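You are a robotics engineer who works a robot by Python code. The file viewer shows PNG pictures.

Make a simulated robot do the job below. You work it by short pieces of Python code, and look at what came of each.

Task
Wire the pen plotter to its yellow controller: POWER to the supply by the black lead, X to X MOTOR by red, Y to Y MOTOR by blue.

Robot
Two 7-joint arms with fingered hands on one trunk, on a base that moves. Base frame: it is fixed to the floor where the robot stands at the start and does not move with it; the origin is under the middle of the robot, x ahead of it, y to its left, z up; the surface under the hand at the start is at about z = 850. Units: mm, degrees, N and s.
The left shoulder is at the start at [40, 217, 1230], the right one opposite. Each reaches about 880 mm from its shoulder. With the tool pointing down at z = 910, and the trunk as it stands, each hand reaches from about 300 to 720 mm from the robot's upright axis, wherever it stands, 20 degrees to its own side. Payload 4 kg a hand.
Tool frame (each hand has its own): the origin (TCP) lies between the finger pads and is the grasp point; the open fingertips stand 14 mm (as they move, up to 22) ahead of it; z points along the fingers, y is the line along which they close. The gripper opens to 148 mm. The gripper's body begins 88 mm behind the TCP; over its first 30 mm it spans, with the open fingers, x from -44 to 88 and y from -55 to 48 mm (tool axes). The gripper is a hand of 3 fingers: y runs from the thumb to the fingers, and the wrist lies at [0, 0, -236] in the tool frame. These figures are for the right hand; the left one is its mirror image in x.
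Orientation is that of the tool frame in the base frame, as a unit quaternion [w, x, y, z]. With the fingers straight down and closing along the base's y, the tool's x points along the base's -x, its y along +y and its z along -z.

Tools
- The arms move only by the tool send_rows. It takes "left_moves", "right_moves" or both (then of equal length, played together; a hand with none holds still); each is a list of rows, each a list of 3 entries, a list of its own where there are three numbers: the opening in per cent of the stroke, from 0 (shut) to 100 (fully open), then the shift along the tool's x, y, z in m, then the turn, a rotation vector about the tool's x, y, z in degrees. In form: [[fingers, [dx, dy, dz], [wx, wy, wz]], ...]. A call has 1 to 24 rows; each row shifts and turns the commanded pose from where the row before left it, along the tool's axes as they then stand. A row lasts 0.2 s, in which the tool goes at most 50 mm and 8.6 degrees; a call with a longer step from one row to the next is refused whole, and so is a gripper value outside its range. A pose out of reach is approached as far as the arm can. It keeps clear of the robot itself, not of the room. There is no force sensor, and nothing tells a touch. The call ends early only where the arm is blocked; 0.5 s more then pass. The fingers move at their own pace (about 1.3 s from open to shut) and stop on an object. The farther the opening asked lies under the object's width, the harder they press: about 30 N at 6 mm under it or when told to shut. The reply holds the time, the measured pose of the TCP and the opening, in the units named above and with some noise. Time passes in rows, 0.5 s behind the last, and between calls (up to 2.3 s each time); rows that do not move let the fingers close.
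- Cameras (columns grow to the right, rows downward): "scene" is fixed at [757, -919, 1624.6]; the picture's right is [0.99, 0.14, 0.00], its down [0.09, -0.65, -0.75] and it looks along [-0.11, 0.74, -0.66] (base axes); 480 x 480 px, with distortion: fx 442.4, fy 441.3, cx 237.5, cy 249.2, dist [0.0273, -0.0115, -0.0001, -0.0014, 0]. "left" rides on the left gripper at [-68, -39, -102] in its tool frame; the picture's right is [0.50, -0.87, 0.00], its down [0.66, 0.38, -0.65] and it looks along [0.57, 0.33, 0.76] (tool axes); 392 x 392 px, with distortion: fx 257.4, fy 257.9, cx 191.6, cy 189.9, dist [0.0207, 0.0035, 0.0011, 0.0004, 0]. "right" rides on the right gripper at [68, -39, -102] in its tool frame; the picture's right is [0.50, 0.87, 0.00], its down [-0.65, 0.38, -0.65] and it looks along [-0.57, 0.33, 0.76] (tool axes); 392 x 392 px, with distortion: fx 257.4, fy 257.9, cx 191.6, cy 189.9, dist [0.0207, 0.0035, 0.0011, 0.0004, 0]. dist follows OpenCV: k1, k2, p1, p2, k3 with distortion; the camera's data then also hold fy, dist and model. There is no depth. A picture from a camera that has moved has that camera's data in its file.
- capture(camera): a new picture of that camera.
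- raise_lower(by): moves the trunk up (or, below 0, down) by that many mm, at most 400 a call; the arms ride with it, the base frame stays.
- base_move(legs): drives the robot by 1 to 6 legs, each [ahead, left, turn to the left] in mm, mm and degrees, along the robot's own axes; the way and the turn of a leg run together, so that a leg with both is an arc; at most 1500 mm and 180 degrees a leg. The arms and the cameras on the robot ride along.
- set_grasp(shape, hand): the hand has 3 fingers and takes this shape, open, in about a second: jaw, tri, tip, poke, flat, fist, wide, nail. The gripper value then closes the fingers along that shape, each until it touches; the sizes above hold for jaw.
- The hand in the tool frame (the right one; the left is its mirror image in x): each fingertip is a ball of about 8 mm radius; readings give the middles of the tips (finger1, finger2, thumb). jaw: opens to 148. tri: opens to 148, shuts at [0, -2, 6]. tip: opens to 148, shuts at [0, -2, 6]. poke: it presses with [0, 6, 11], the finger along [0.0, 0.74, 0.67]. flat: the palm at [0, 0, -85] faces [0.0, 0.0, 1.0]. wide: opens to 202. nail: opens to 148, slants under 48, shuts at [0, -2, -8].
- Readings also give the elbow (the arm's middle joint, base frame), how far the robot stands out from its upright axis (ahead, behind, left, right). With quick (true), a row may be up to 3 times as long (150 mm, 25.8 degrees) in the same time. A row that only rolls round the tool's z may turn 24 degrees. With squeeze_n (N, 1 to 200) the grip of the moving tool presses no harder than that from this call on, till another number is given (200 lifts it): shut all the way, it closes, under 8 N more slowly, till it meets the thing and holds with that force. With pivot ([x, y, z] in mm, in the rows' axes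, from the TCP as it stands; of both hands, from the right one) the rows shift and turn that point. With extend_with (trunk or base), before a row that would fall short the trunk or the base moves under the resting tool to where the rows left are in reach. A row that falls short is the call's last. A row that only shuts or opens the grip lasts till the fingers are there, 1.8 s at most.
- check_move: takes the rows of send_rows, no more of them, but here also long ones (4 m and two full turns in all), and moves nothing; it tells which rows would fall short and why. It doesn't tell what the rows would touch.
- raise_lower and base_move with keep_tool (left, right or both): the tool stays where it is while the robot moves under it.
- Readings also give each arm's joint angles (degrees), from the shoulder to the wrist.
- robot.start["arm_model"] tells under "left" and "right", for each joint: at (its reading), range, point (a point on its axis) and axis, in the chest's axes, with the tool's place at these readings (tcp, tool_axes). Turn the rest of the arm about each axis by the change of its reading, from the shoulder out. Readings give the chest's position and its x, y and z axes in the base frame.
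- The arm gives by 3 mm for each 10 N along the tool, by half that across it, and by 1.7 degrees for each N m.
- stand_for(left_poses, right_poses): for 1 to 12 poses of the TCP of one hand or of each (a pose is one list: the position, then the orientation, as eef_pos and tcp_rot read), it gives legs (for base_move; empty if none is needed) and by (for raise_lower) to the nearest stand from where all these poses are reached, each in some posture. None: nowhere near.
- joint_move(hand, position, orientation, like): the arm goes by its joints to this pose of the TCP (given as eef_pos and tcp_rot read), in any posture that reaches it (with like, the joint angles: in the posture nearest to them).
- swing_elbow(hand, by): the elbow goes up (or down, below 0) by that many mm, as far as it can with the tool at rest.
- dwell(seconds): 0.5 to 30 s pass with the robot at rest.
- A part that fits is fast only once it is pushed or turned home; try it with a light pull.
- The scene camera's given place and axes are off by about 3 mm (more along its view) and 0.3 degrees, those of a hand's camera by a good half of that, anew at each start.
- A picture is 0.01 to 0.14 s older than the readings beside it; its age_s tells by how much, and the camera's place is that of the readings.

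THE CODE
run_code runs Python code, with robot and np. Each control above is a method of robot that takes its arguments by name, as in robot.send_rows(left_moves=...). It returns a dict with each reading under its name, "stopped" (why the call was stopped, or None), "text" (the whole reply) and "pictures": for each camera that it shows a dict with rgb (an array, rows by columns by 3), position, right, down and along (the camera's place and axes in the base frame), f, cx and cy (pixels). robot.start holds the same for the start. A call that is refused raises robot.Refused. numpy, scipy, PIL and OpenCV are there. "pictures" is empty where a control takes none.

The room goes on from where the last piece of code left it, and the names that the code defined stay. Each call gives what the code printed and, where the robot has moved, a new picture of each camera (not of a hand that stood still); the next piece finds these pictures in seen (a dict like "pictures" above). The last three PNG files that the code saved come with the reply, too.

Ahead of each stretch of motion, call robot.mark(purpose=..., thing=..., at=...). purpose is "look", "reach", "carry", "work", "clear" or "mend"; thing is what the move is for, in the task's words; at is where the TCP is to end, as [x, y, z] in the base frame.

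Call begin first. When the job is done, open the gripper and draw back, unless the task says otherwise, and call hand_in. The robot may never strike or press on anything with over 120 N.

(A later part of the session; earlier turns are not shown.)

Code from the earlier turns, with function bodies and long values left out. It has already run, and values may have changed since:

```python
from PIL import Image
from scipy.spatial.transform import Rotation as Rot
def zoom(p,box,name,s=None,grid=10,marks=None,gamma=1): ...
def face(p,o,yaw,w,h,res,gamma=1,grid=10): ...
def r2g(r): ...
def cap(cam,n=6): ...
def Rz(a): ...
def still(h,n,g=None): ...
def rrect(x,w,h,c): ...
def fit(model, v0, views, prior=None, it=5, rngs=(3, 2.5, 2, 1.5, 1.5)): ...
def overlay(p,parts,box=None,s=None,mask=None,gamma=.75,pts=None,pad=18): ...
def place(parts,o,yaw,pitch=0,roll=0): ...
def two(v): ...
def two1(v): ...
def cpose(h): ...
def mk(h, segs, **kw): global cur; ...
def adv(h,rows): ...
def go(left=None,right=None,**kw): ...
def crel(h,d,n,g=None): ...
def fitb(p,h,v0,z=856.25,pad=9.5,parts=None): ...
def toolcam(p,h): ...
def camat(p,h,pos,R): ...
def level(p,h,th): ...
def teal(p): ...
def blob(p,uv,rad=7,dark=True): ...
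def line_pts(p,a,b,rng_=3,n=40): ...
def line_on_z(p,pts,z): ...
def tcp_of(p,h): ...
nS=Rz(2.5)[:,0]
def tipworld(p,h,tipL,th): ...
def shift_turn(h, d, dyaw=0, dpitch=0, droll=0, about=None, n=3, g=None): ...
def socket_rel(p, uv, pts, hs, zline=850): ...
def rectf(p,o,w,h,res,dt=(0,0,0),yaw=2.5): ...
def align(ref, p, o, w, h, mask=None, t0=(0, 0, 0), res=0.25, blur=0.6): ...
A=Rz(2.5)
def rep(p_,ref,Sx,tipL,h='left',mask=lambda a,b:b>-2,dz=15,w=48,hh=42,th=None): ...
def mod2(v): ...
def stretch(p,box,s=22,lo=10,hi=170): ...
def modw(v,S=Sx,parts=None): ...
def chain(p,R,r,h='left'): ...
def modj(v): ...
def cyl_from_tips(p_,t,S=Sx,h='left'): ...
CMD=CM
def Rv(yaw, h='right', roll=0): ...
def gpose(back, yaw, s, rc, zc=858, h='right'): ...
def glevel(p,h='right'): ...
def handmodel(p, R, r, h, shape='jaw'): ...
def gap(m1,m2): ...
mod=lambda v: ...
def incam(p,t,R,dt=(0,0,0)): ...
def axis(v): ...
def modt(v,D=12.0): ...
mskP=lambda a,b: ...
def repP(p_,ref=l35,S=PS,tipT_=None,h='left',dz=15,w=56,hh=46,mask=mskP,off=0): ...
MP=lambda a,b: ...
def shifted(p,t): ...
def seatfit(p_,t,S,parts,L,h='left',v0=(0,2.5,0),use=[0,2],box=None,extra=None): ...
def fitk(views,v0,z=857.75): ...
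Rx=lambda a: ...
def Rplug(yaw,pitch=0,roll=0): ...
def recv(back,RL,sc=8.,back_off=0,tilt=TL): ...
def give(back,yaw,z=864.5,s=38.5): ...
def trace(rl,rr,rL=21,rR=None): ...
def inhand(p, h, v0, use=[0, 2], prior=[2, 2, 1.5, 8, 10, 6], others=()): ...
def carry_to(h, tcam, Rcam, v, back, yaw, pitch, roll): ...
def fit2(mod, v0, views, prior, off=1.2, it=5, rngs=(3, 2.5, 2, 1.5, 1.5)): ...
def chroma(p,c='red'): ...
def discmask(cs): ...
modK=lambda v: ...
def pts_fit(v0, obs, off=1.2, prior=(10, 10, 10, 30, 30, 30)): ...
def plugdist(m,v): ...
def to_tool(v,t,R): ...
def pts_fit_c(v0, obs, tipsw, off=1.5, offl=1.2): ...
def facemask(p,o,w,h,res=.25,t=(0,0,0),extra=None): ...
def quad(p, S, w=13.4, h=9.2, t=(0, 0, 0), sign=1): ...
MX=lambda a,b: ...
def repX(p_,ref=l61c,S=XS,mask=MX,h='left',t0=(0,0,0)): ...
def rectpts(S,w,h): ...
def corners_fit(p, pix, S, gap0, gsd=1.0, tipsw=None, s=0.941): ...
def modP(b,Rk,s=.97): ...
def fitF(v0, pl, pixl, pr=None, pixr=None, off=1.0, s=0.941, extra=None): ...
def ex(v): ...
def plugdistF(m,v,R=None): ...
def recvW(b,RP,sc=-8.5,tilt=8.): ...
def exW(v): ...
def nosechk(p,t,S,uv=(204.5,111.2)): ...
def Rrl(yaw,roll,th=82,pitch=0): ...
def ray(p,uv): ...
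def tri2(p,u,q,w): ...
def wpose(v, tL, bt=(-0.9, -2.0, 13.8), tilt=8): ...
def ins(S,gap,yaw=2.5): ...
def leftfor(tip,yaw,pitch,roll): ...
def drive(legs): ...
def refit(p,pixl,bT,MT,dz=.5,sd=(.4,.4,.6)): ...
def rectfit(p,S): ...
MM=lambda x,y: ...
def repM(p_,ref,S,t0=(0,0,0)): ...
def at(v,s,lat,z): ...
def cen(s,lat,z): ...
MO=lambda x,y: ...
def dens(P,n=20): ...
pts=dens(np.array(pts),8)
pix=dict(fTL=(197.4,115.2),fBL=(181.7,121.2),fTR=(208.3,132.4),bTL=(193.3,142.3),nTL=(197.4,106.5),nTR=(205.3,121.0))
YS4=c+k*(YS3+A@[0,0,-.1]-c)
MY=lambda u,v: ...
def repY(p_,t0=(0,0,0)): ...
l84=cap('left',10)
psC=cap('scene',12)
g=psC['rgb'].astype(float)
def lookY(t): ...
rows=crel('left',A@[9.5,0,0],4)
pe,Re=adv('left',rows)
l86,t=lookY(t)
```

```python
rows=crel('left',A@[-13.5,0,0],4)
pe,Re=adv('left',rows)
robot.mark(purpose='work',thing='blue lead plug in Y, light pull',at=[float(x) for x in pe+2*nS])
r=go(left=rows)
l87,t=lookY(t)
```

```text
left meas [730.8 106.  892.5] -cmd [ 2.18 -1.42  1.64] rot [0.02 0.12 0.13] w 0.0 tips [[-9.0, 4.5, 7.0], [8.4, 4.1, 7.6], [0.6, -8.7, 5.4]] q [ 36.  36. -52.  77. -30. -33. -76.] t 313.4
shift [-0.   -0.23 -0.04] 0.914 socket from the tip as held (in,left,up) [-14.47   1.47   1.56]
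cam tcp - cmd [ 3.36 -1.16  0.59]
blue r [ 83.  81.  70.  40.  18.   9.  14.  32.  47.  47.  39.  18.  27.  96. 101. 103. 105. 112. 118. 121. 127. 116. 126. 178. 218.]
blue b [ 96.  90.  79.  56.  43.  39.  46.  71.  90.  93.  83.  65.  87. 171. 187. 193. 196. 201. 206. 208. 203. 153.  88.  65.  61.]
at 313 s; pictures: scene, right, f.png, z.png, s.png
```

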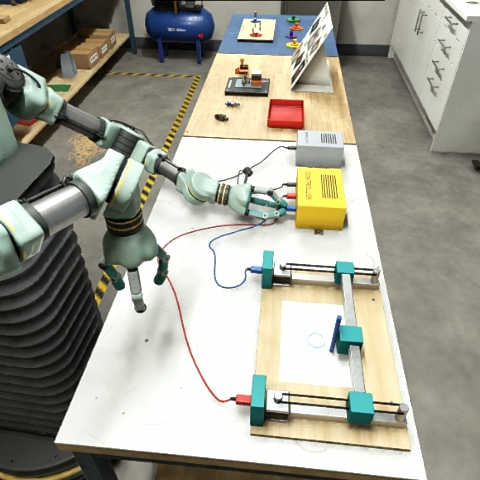

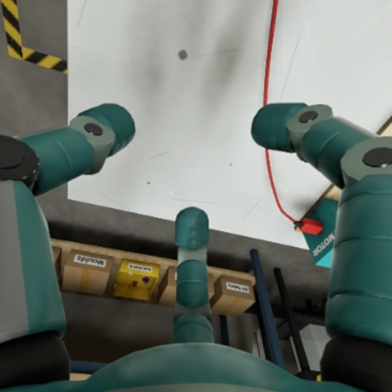

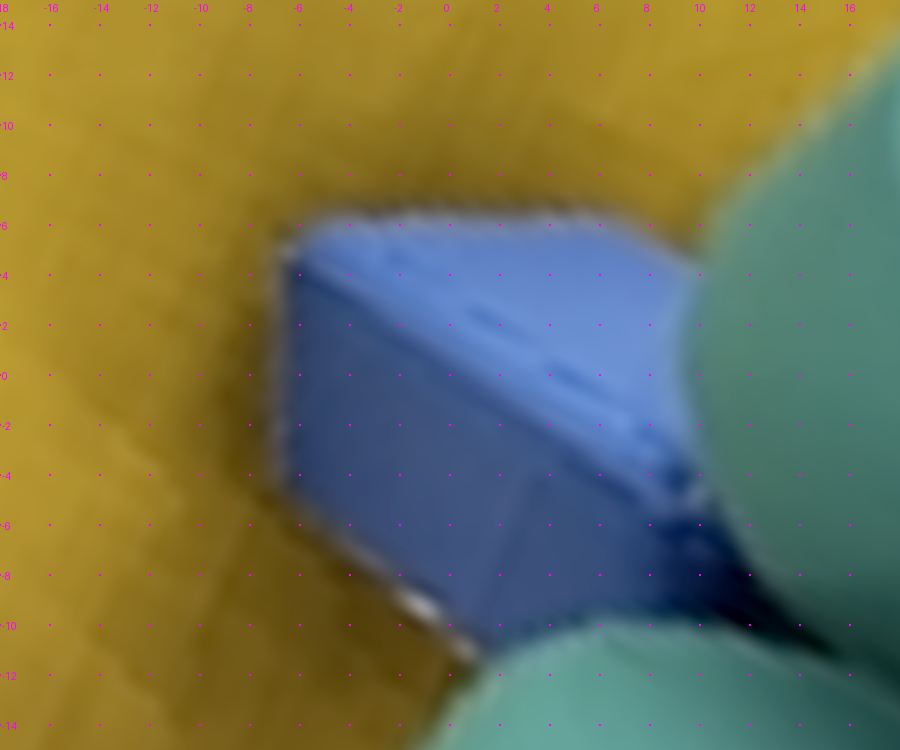

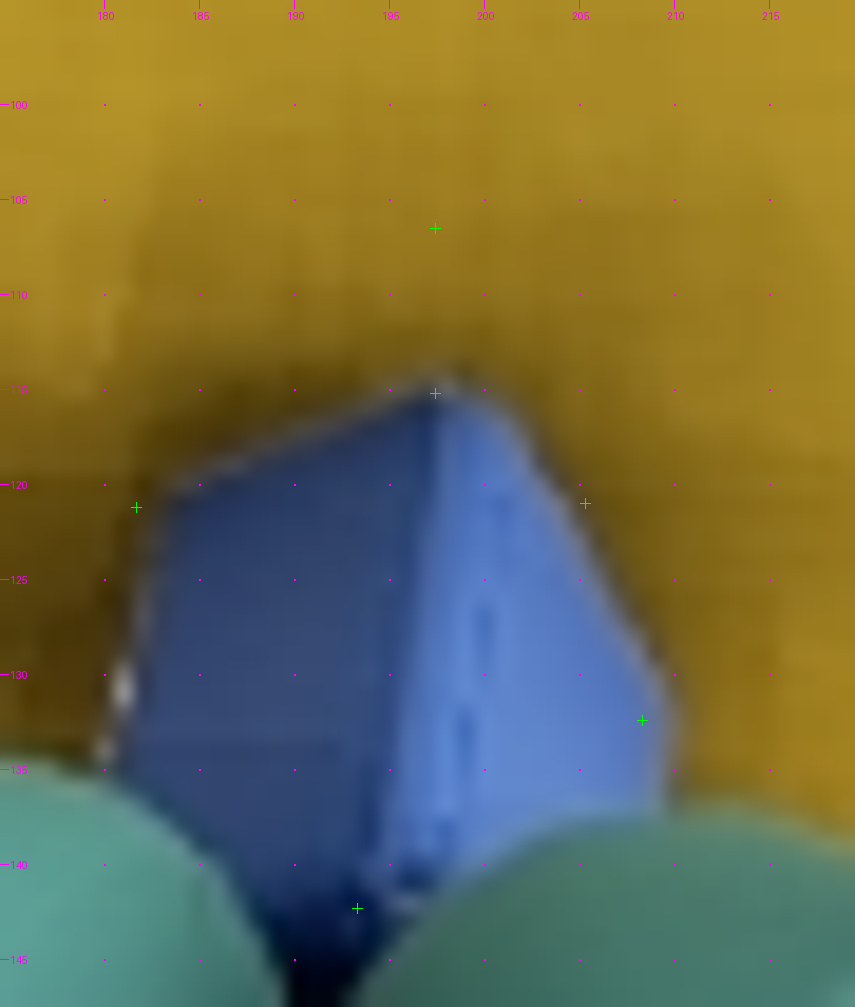

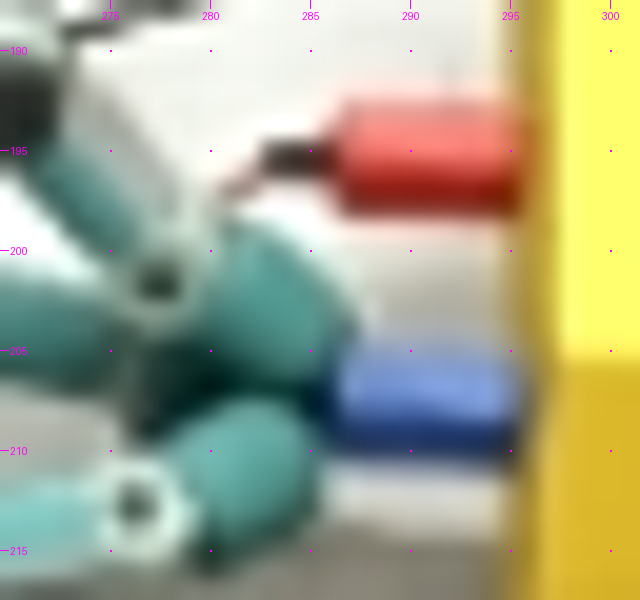

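```python
g22=r2g(22); print(g22, r2g(40))
rows=still('left',1,g22)+crel('left',A@[2,0,0],1,g22)+crel('left',A@[-13,0,8],2,g22)+crel('left',A@[-48,0,44],3,g22)
pe,Re=adv('left',rows)
pp,RR=cpose('left')
for g_,d_,w_ in rows:
    pp=pp+RR@np.array(d_)*1000; c,rad,nm=handmodel(pp,RR,22,'left'); D=np.linalg.norm(c[:,None]-pts[None],axis=2).min(1)-rad-1.8; print(pp.round(),D.min().round(1),(c[:,2]-rad).min().round())
robot.mark(purpose='clear',thing='blue lead plug in Y',at=[float(x) for x in pe])
r=go(left=rows)
l88=cap('left',10); psD=cap('scene',12)
zoom(psD,(170,130,330,310),'s.png',s=6,grid=20)
zoom(l88,(60,0,260,200),'z.png',s=5,grid=20,gamma=.8)
```

```text
18.91891891891892 43.24324324324324
[729. 107. 891.] 1.9 860.0
[731. 108. 891.] 1.0 860.0
[724. 107. 895.] 6.4 864.0
[718. 107. 899.] 12.5 868.0
[702. 106. 914.] 32.2 882.0
[686. 106. 928.] 51.8 897.0
[670. 105. 943.] 71.5 912.0
left meas [670.5 102.3 944.4] -cmd [ 0.83 -2.54  1.54] rot [0.2  0.29 0.28] w 29.2 tips [[-19.7, 11.3, 5.7], [19.3, 11.6, 6.4], [0.4, -22.0, 6.8]] q [ 33.  45. -52.  99. -14. -48. -82.] t 316.1
at 316 s; pictures: scene, left, s.png, z.png
```

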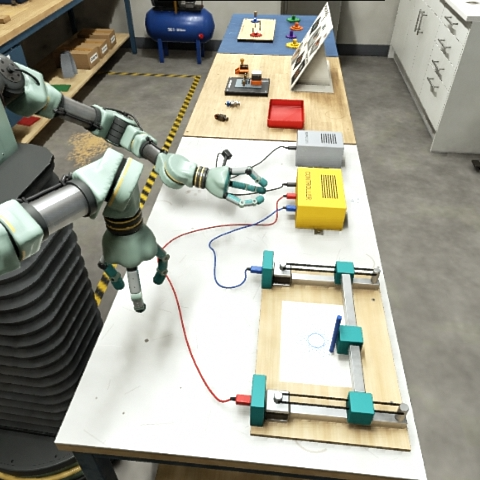

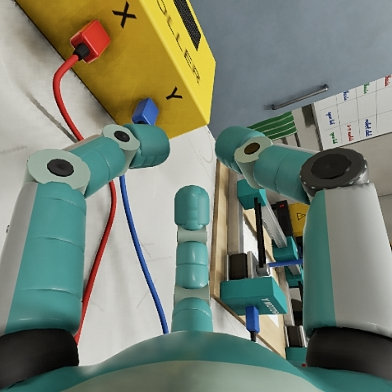

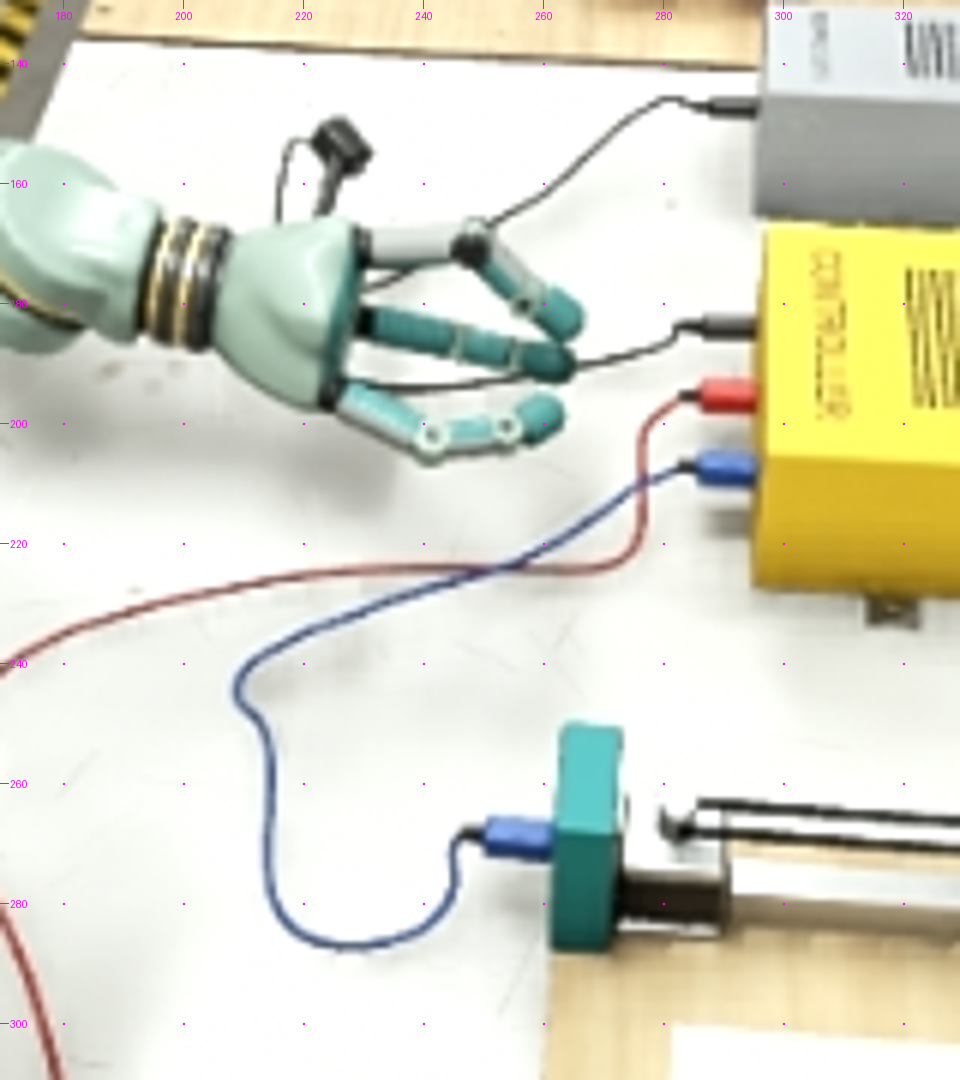

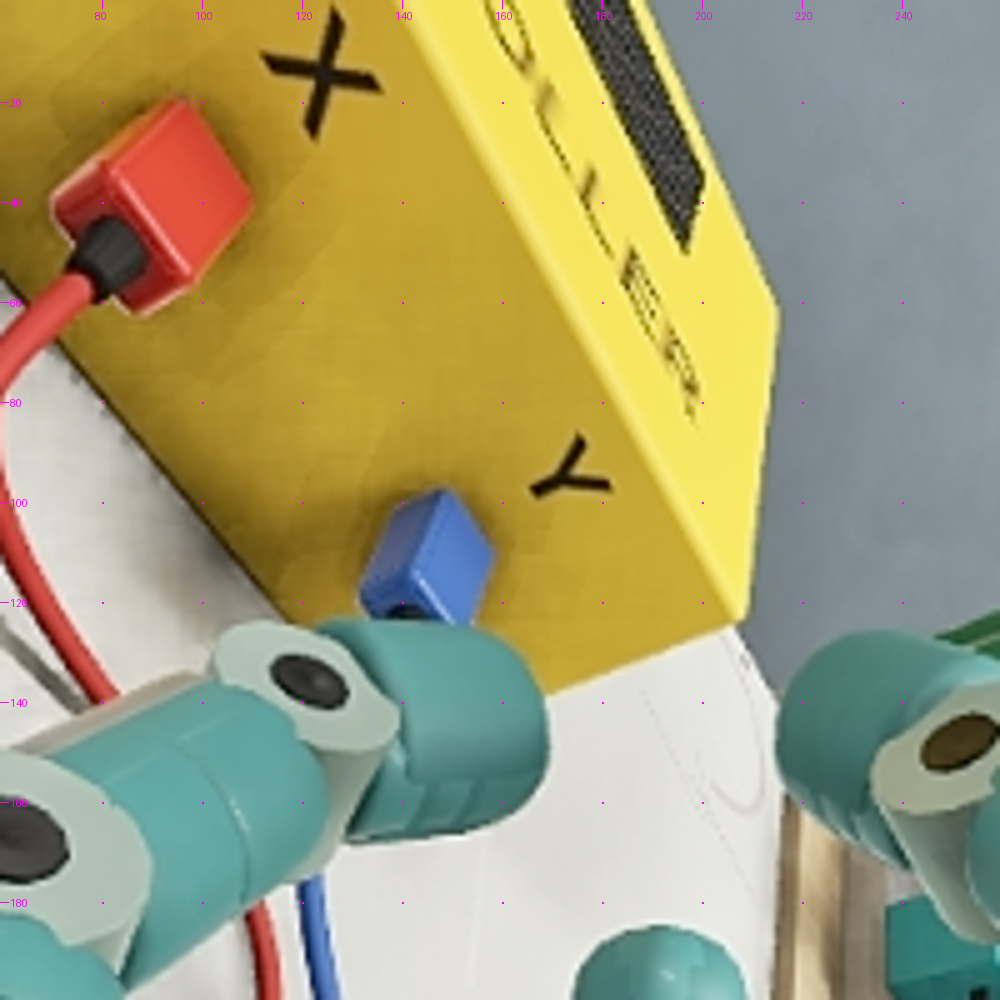

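```python
p_,R_=cpose('left')
Rn=Rz(0)@Rot.from_rotvec(np.radians([0,22,0])).as_matrix()@R_
rows=mk('left',[[(p_+[-100,25,100],Rn,60.)]],n=6)
print(robot.check_move(left_moves=rows)['text'][:300])
pe,Re=adv('left',rows); c,rad,nm=handmodel(pe,Re,50,'left'); print(pe,(c[:,2]-rad).min(),[r_[0] for r_ in rows])
robot.mark(purpose='clear',thing='hands clear of the leads',at=[float(x) for x in pe])
r=go(left=rows)
psE=cap('scene',16); l89=cap('left',10)
p0=robot.start['pictures']['scene']
a=zoom(p0,(140,120,430,460),'s0.png',s=3,grid=0); b=zoom(psE,(140,120,430,460),'s1.png',s=3,grid=0)
boxes=[(275,136,311,160),(275,176,311,216),(238,256,274,282),(226,386,262,412)]
im=Image.new('RGB',(1008,1000),'white')
for bx,xy in zip(boxes,[(0,0),(0,400),(504,0),(504,400)]): im.paste(zoom(psE,bx,'t.jpg',s=14,grid=0),xy)
im.save('plugs.png')
```

```text
every row is in reach
left fingertips at the last pose, as now bent (base frame): [[568.0, 145.0, 1032.0], [568.0, 107.0, 1034.0], [585.0, 127.0, 1061.0]]
[ 569.67  129.84 1042.86] 1007.3331792762588 [23.027027027027028, 31.243243243243242, 39.45945945945946, 47.67567567567567, 55.89189189189189, 60.0]
left meas [ 566.6  126.6 1044.5] -cmd [-3.07 -3.24  1.64] rot [-0.07 -0.09  0.33] w 88.1 tips [[-43.8, 25.7, 6.5], [45.0, 25.6, 5.6], [0.4, -51.7, 6.3]] q [ 49.  64. -53. 130.  48. -82. -89.] t 317.8
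at 318 s; pictures: scene, left, s0.png, s1.png, plugs.png
```

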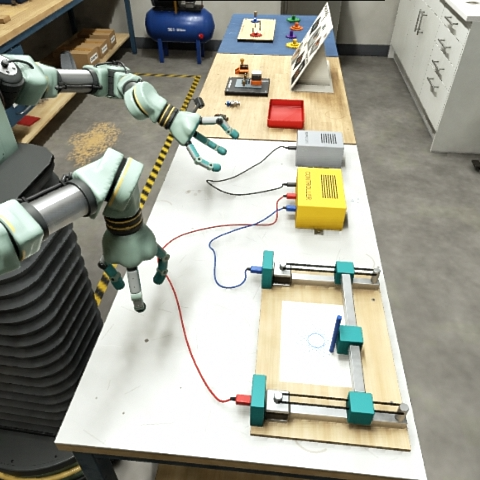

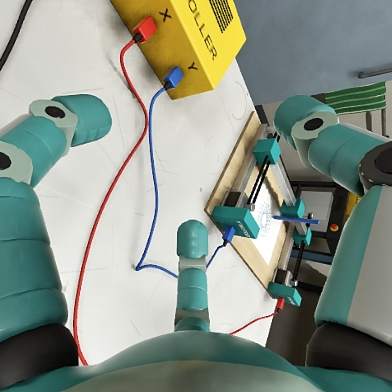

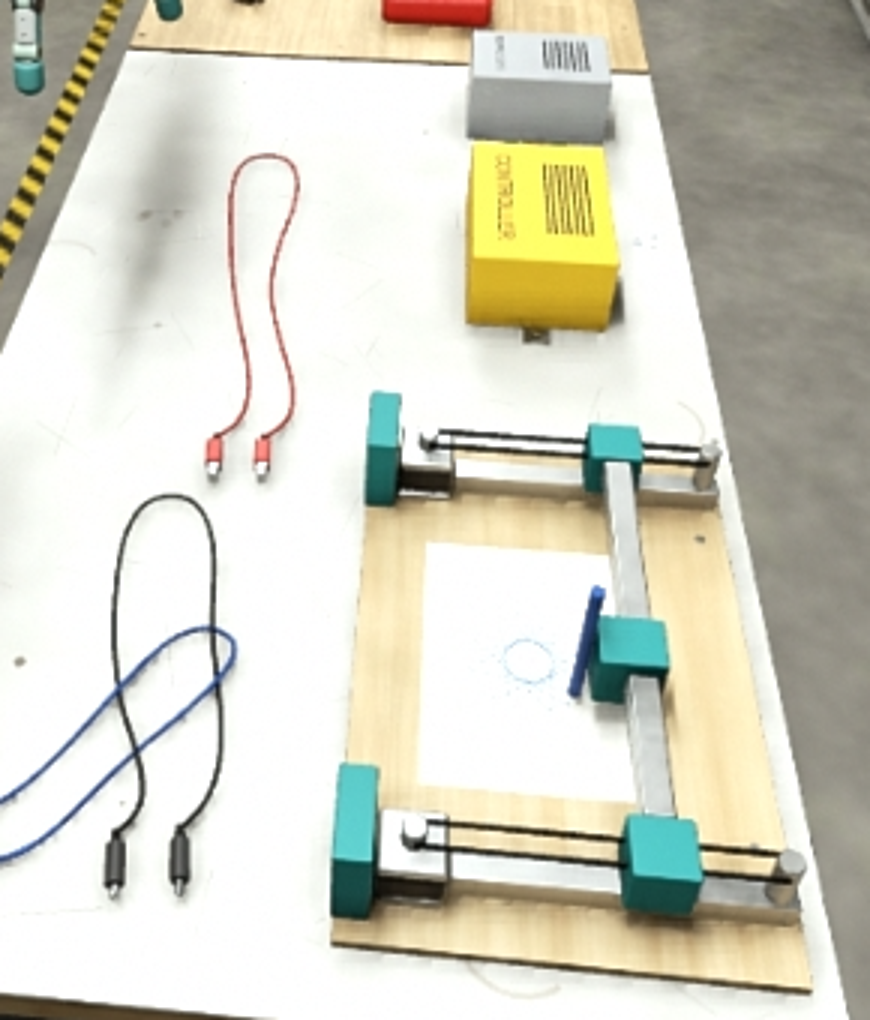

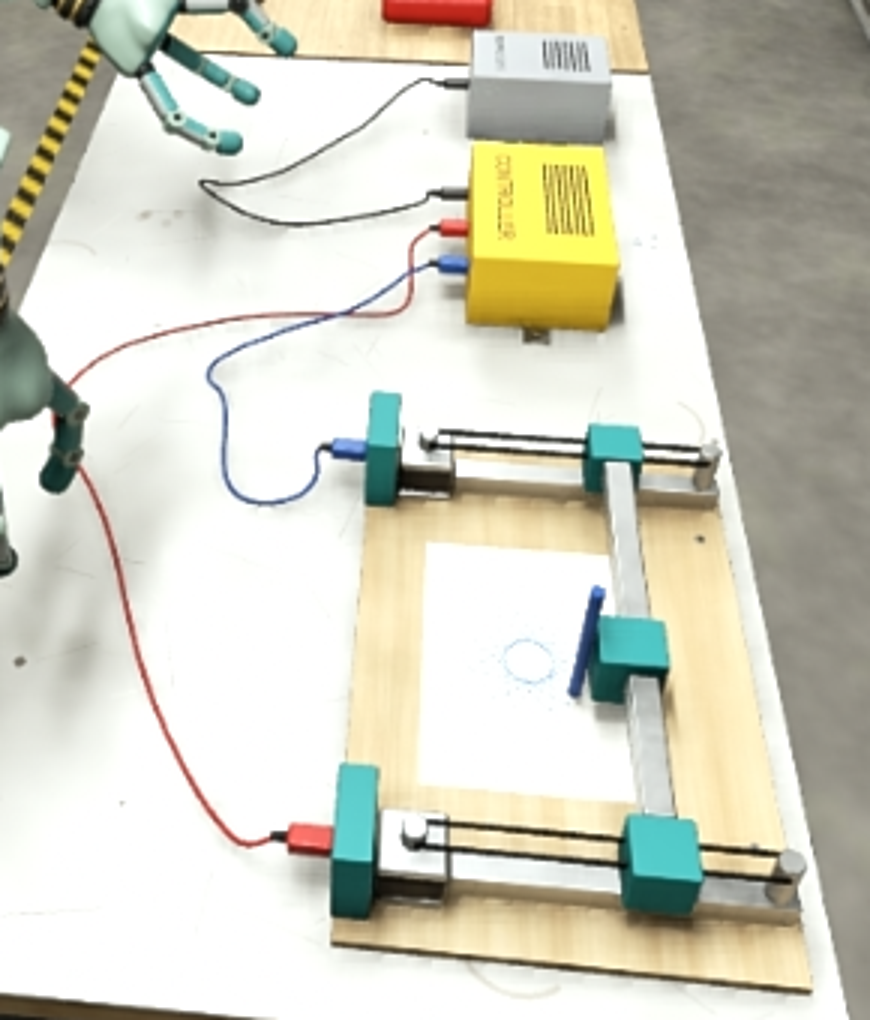

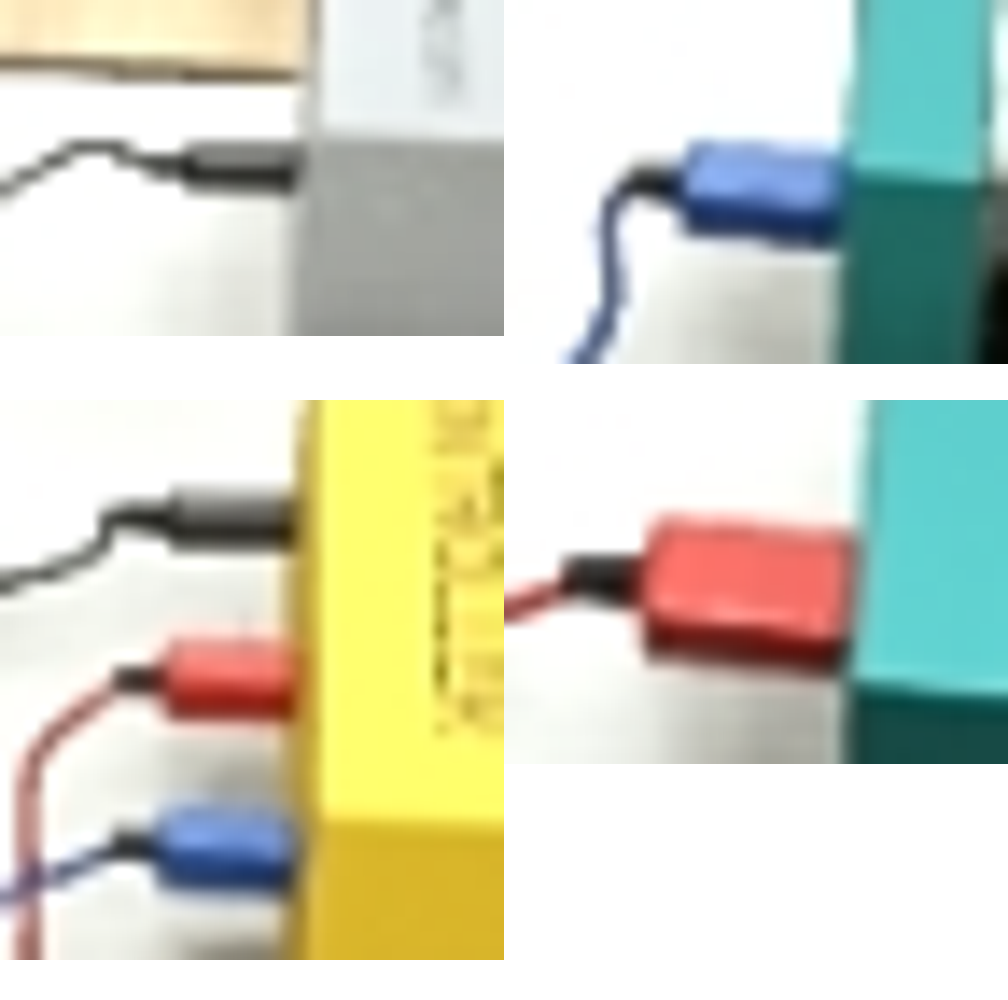

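Request:
hand_in()

```text
Handed in.
```

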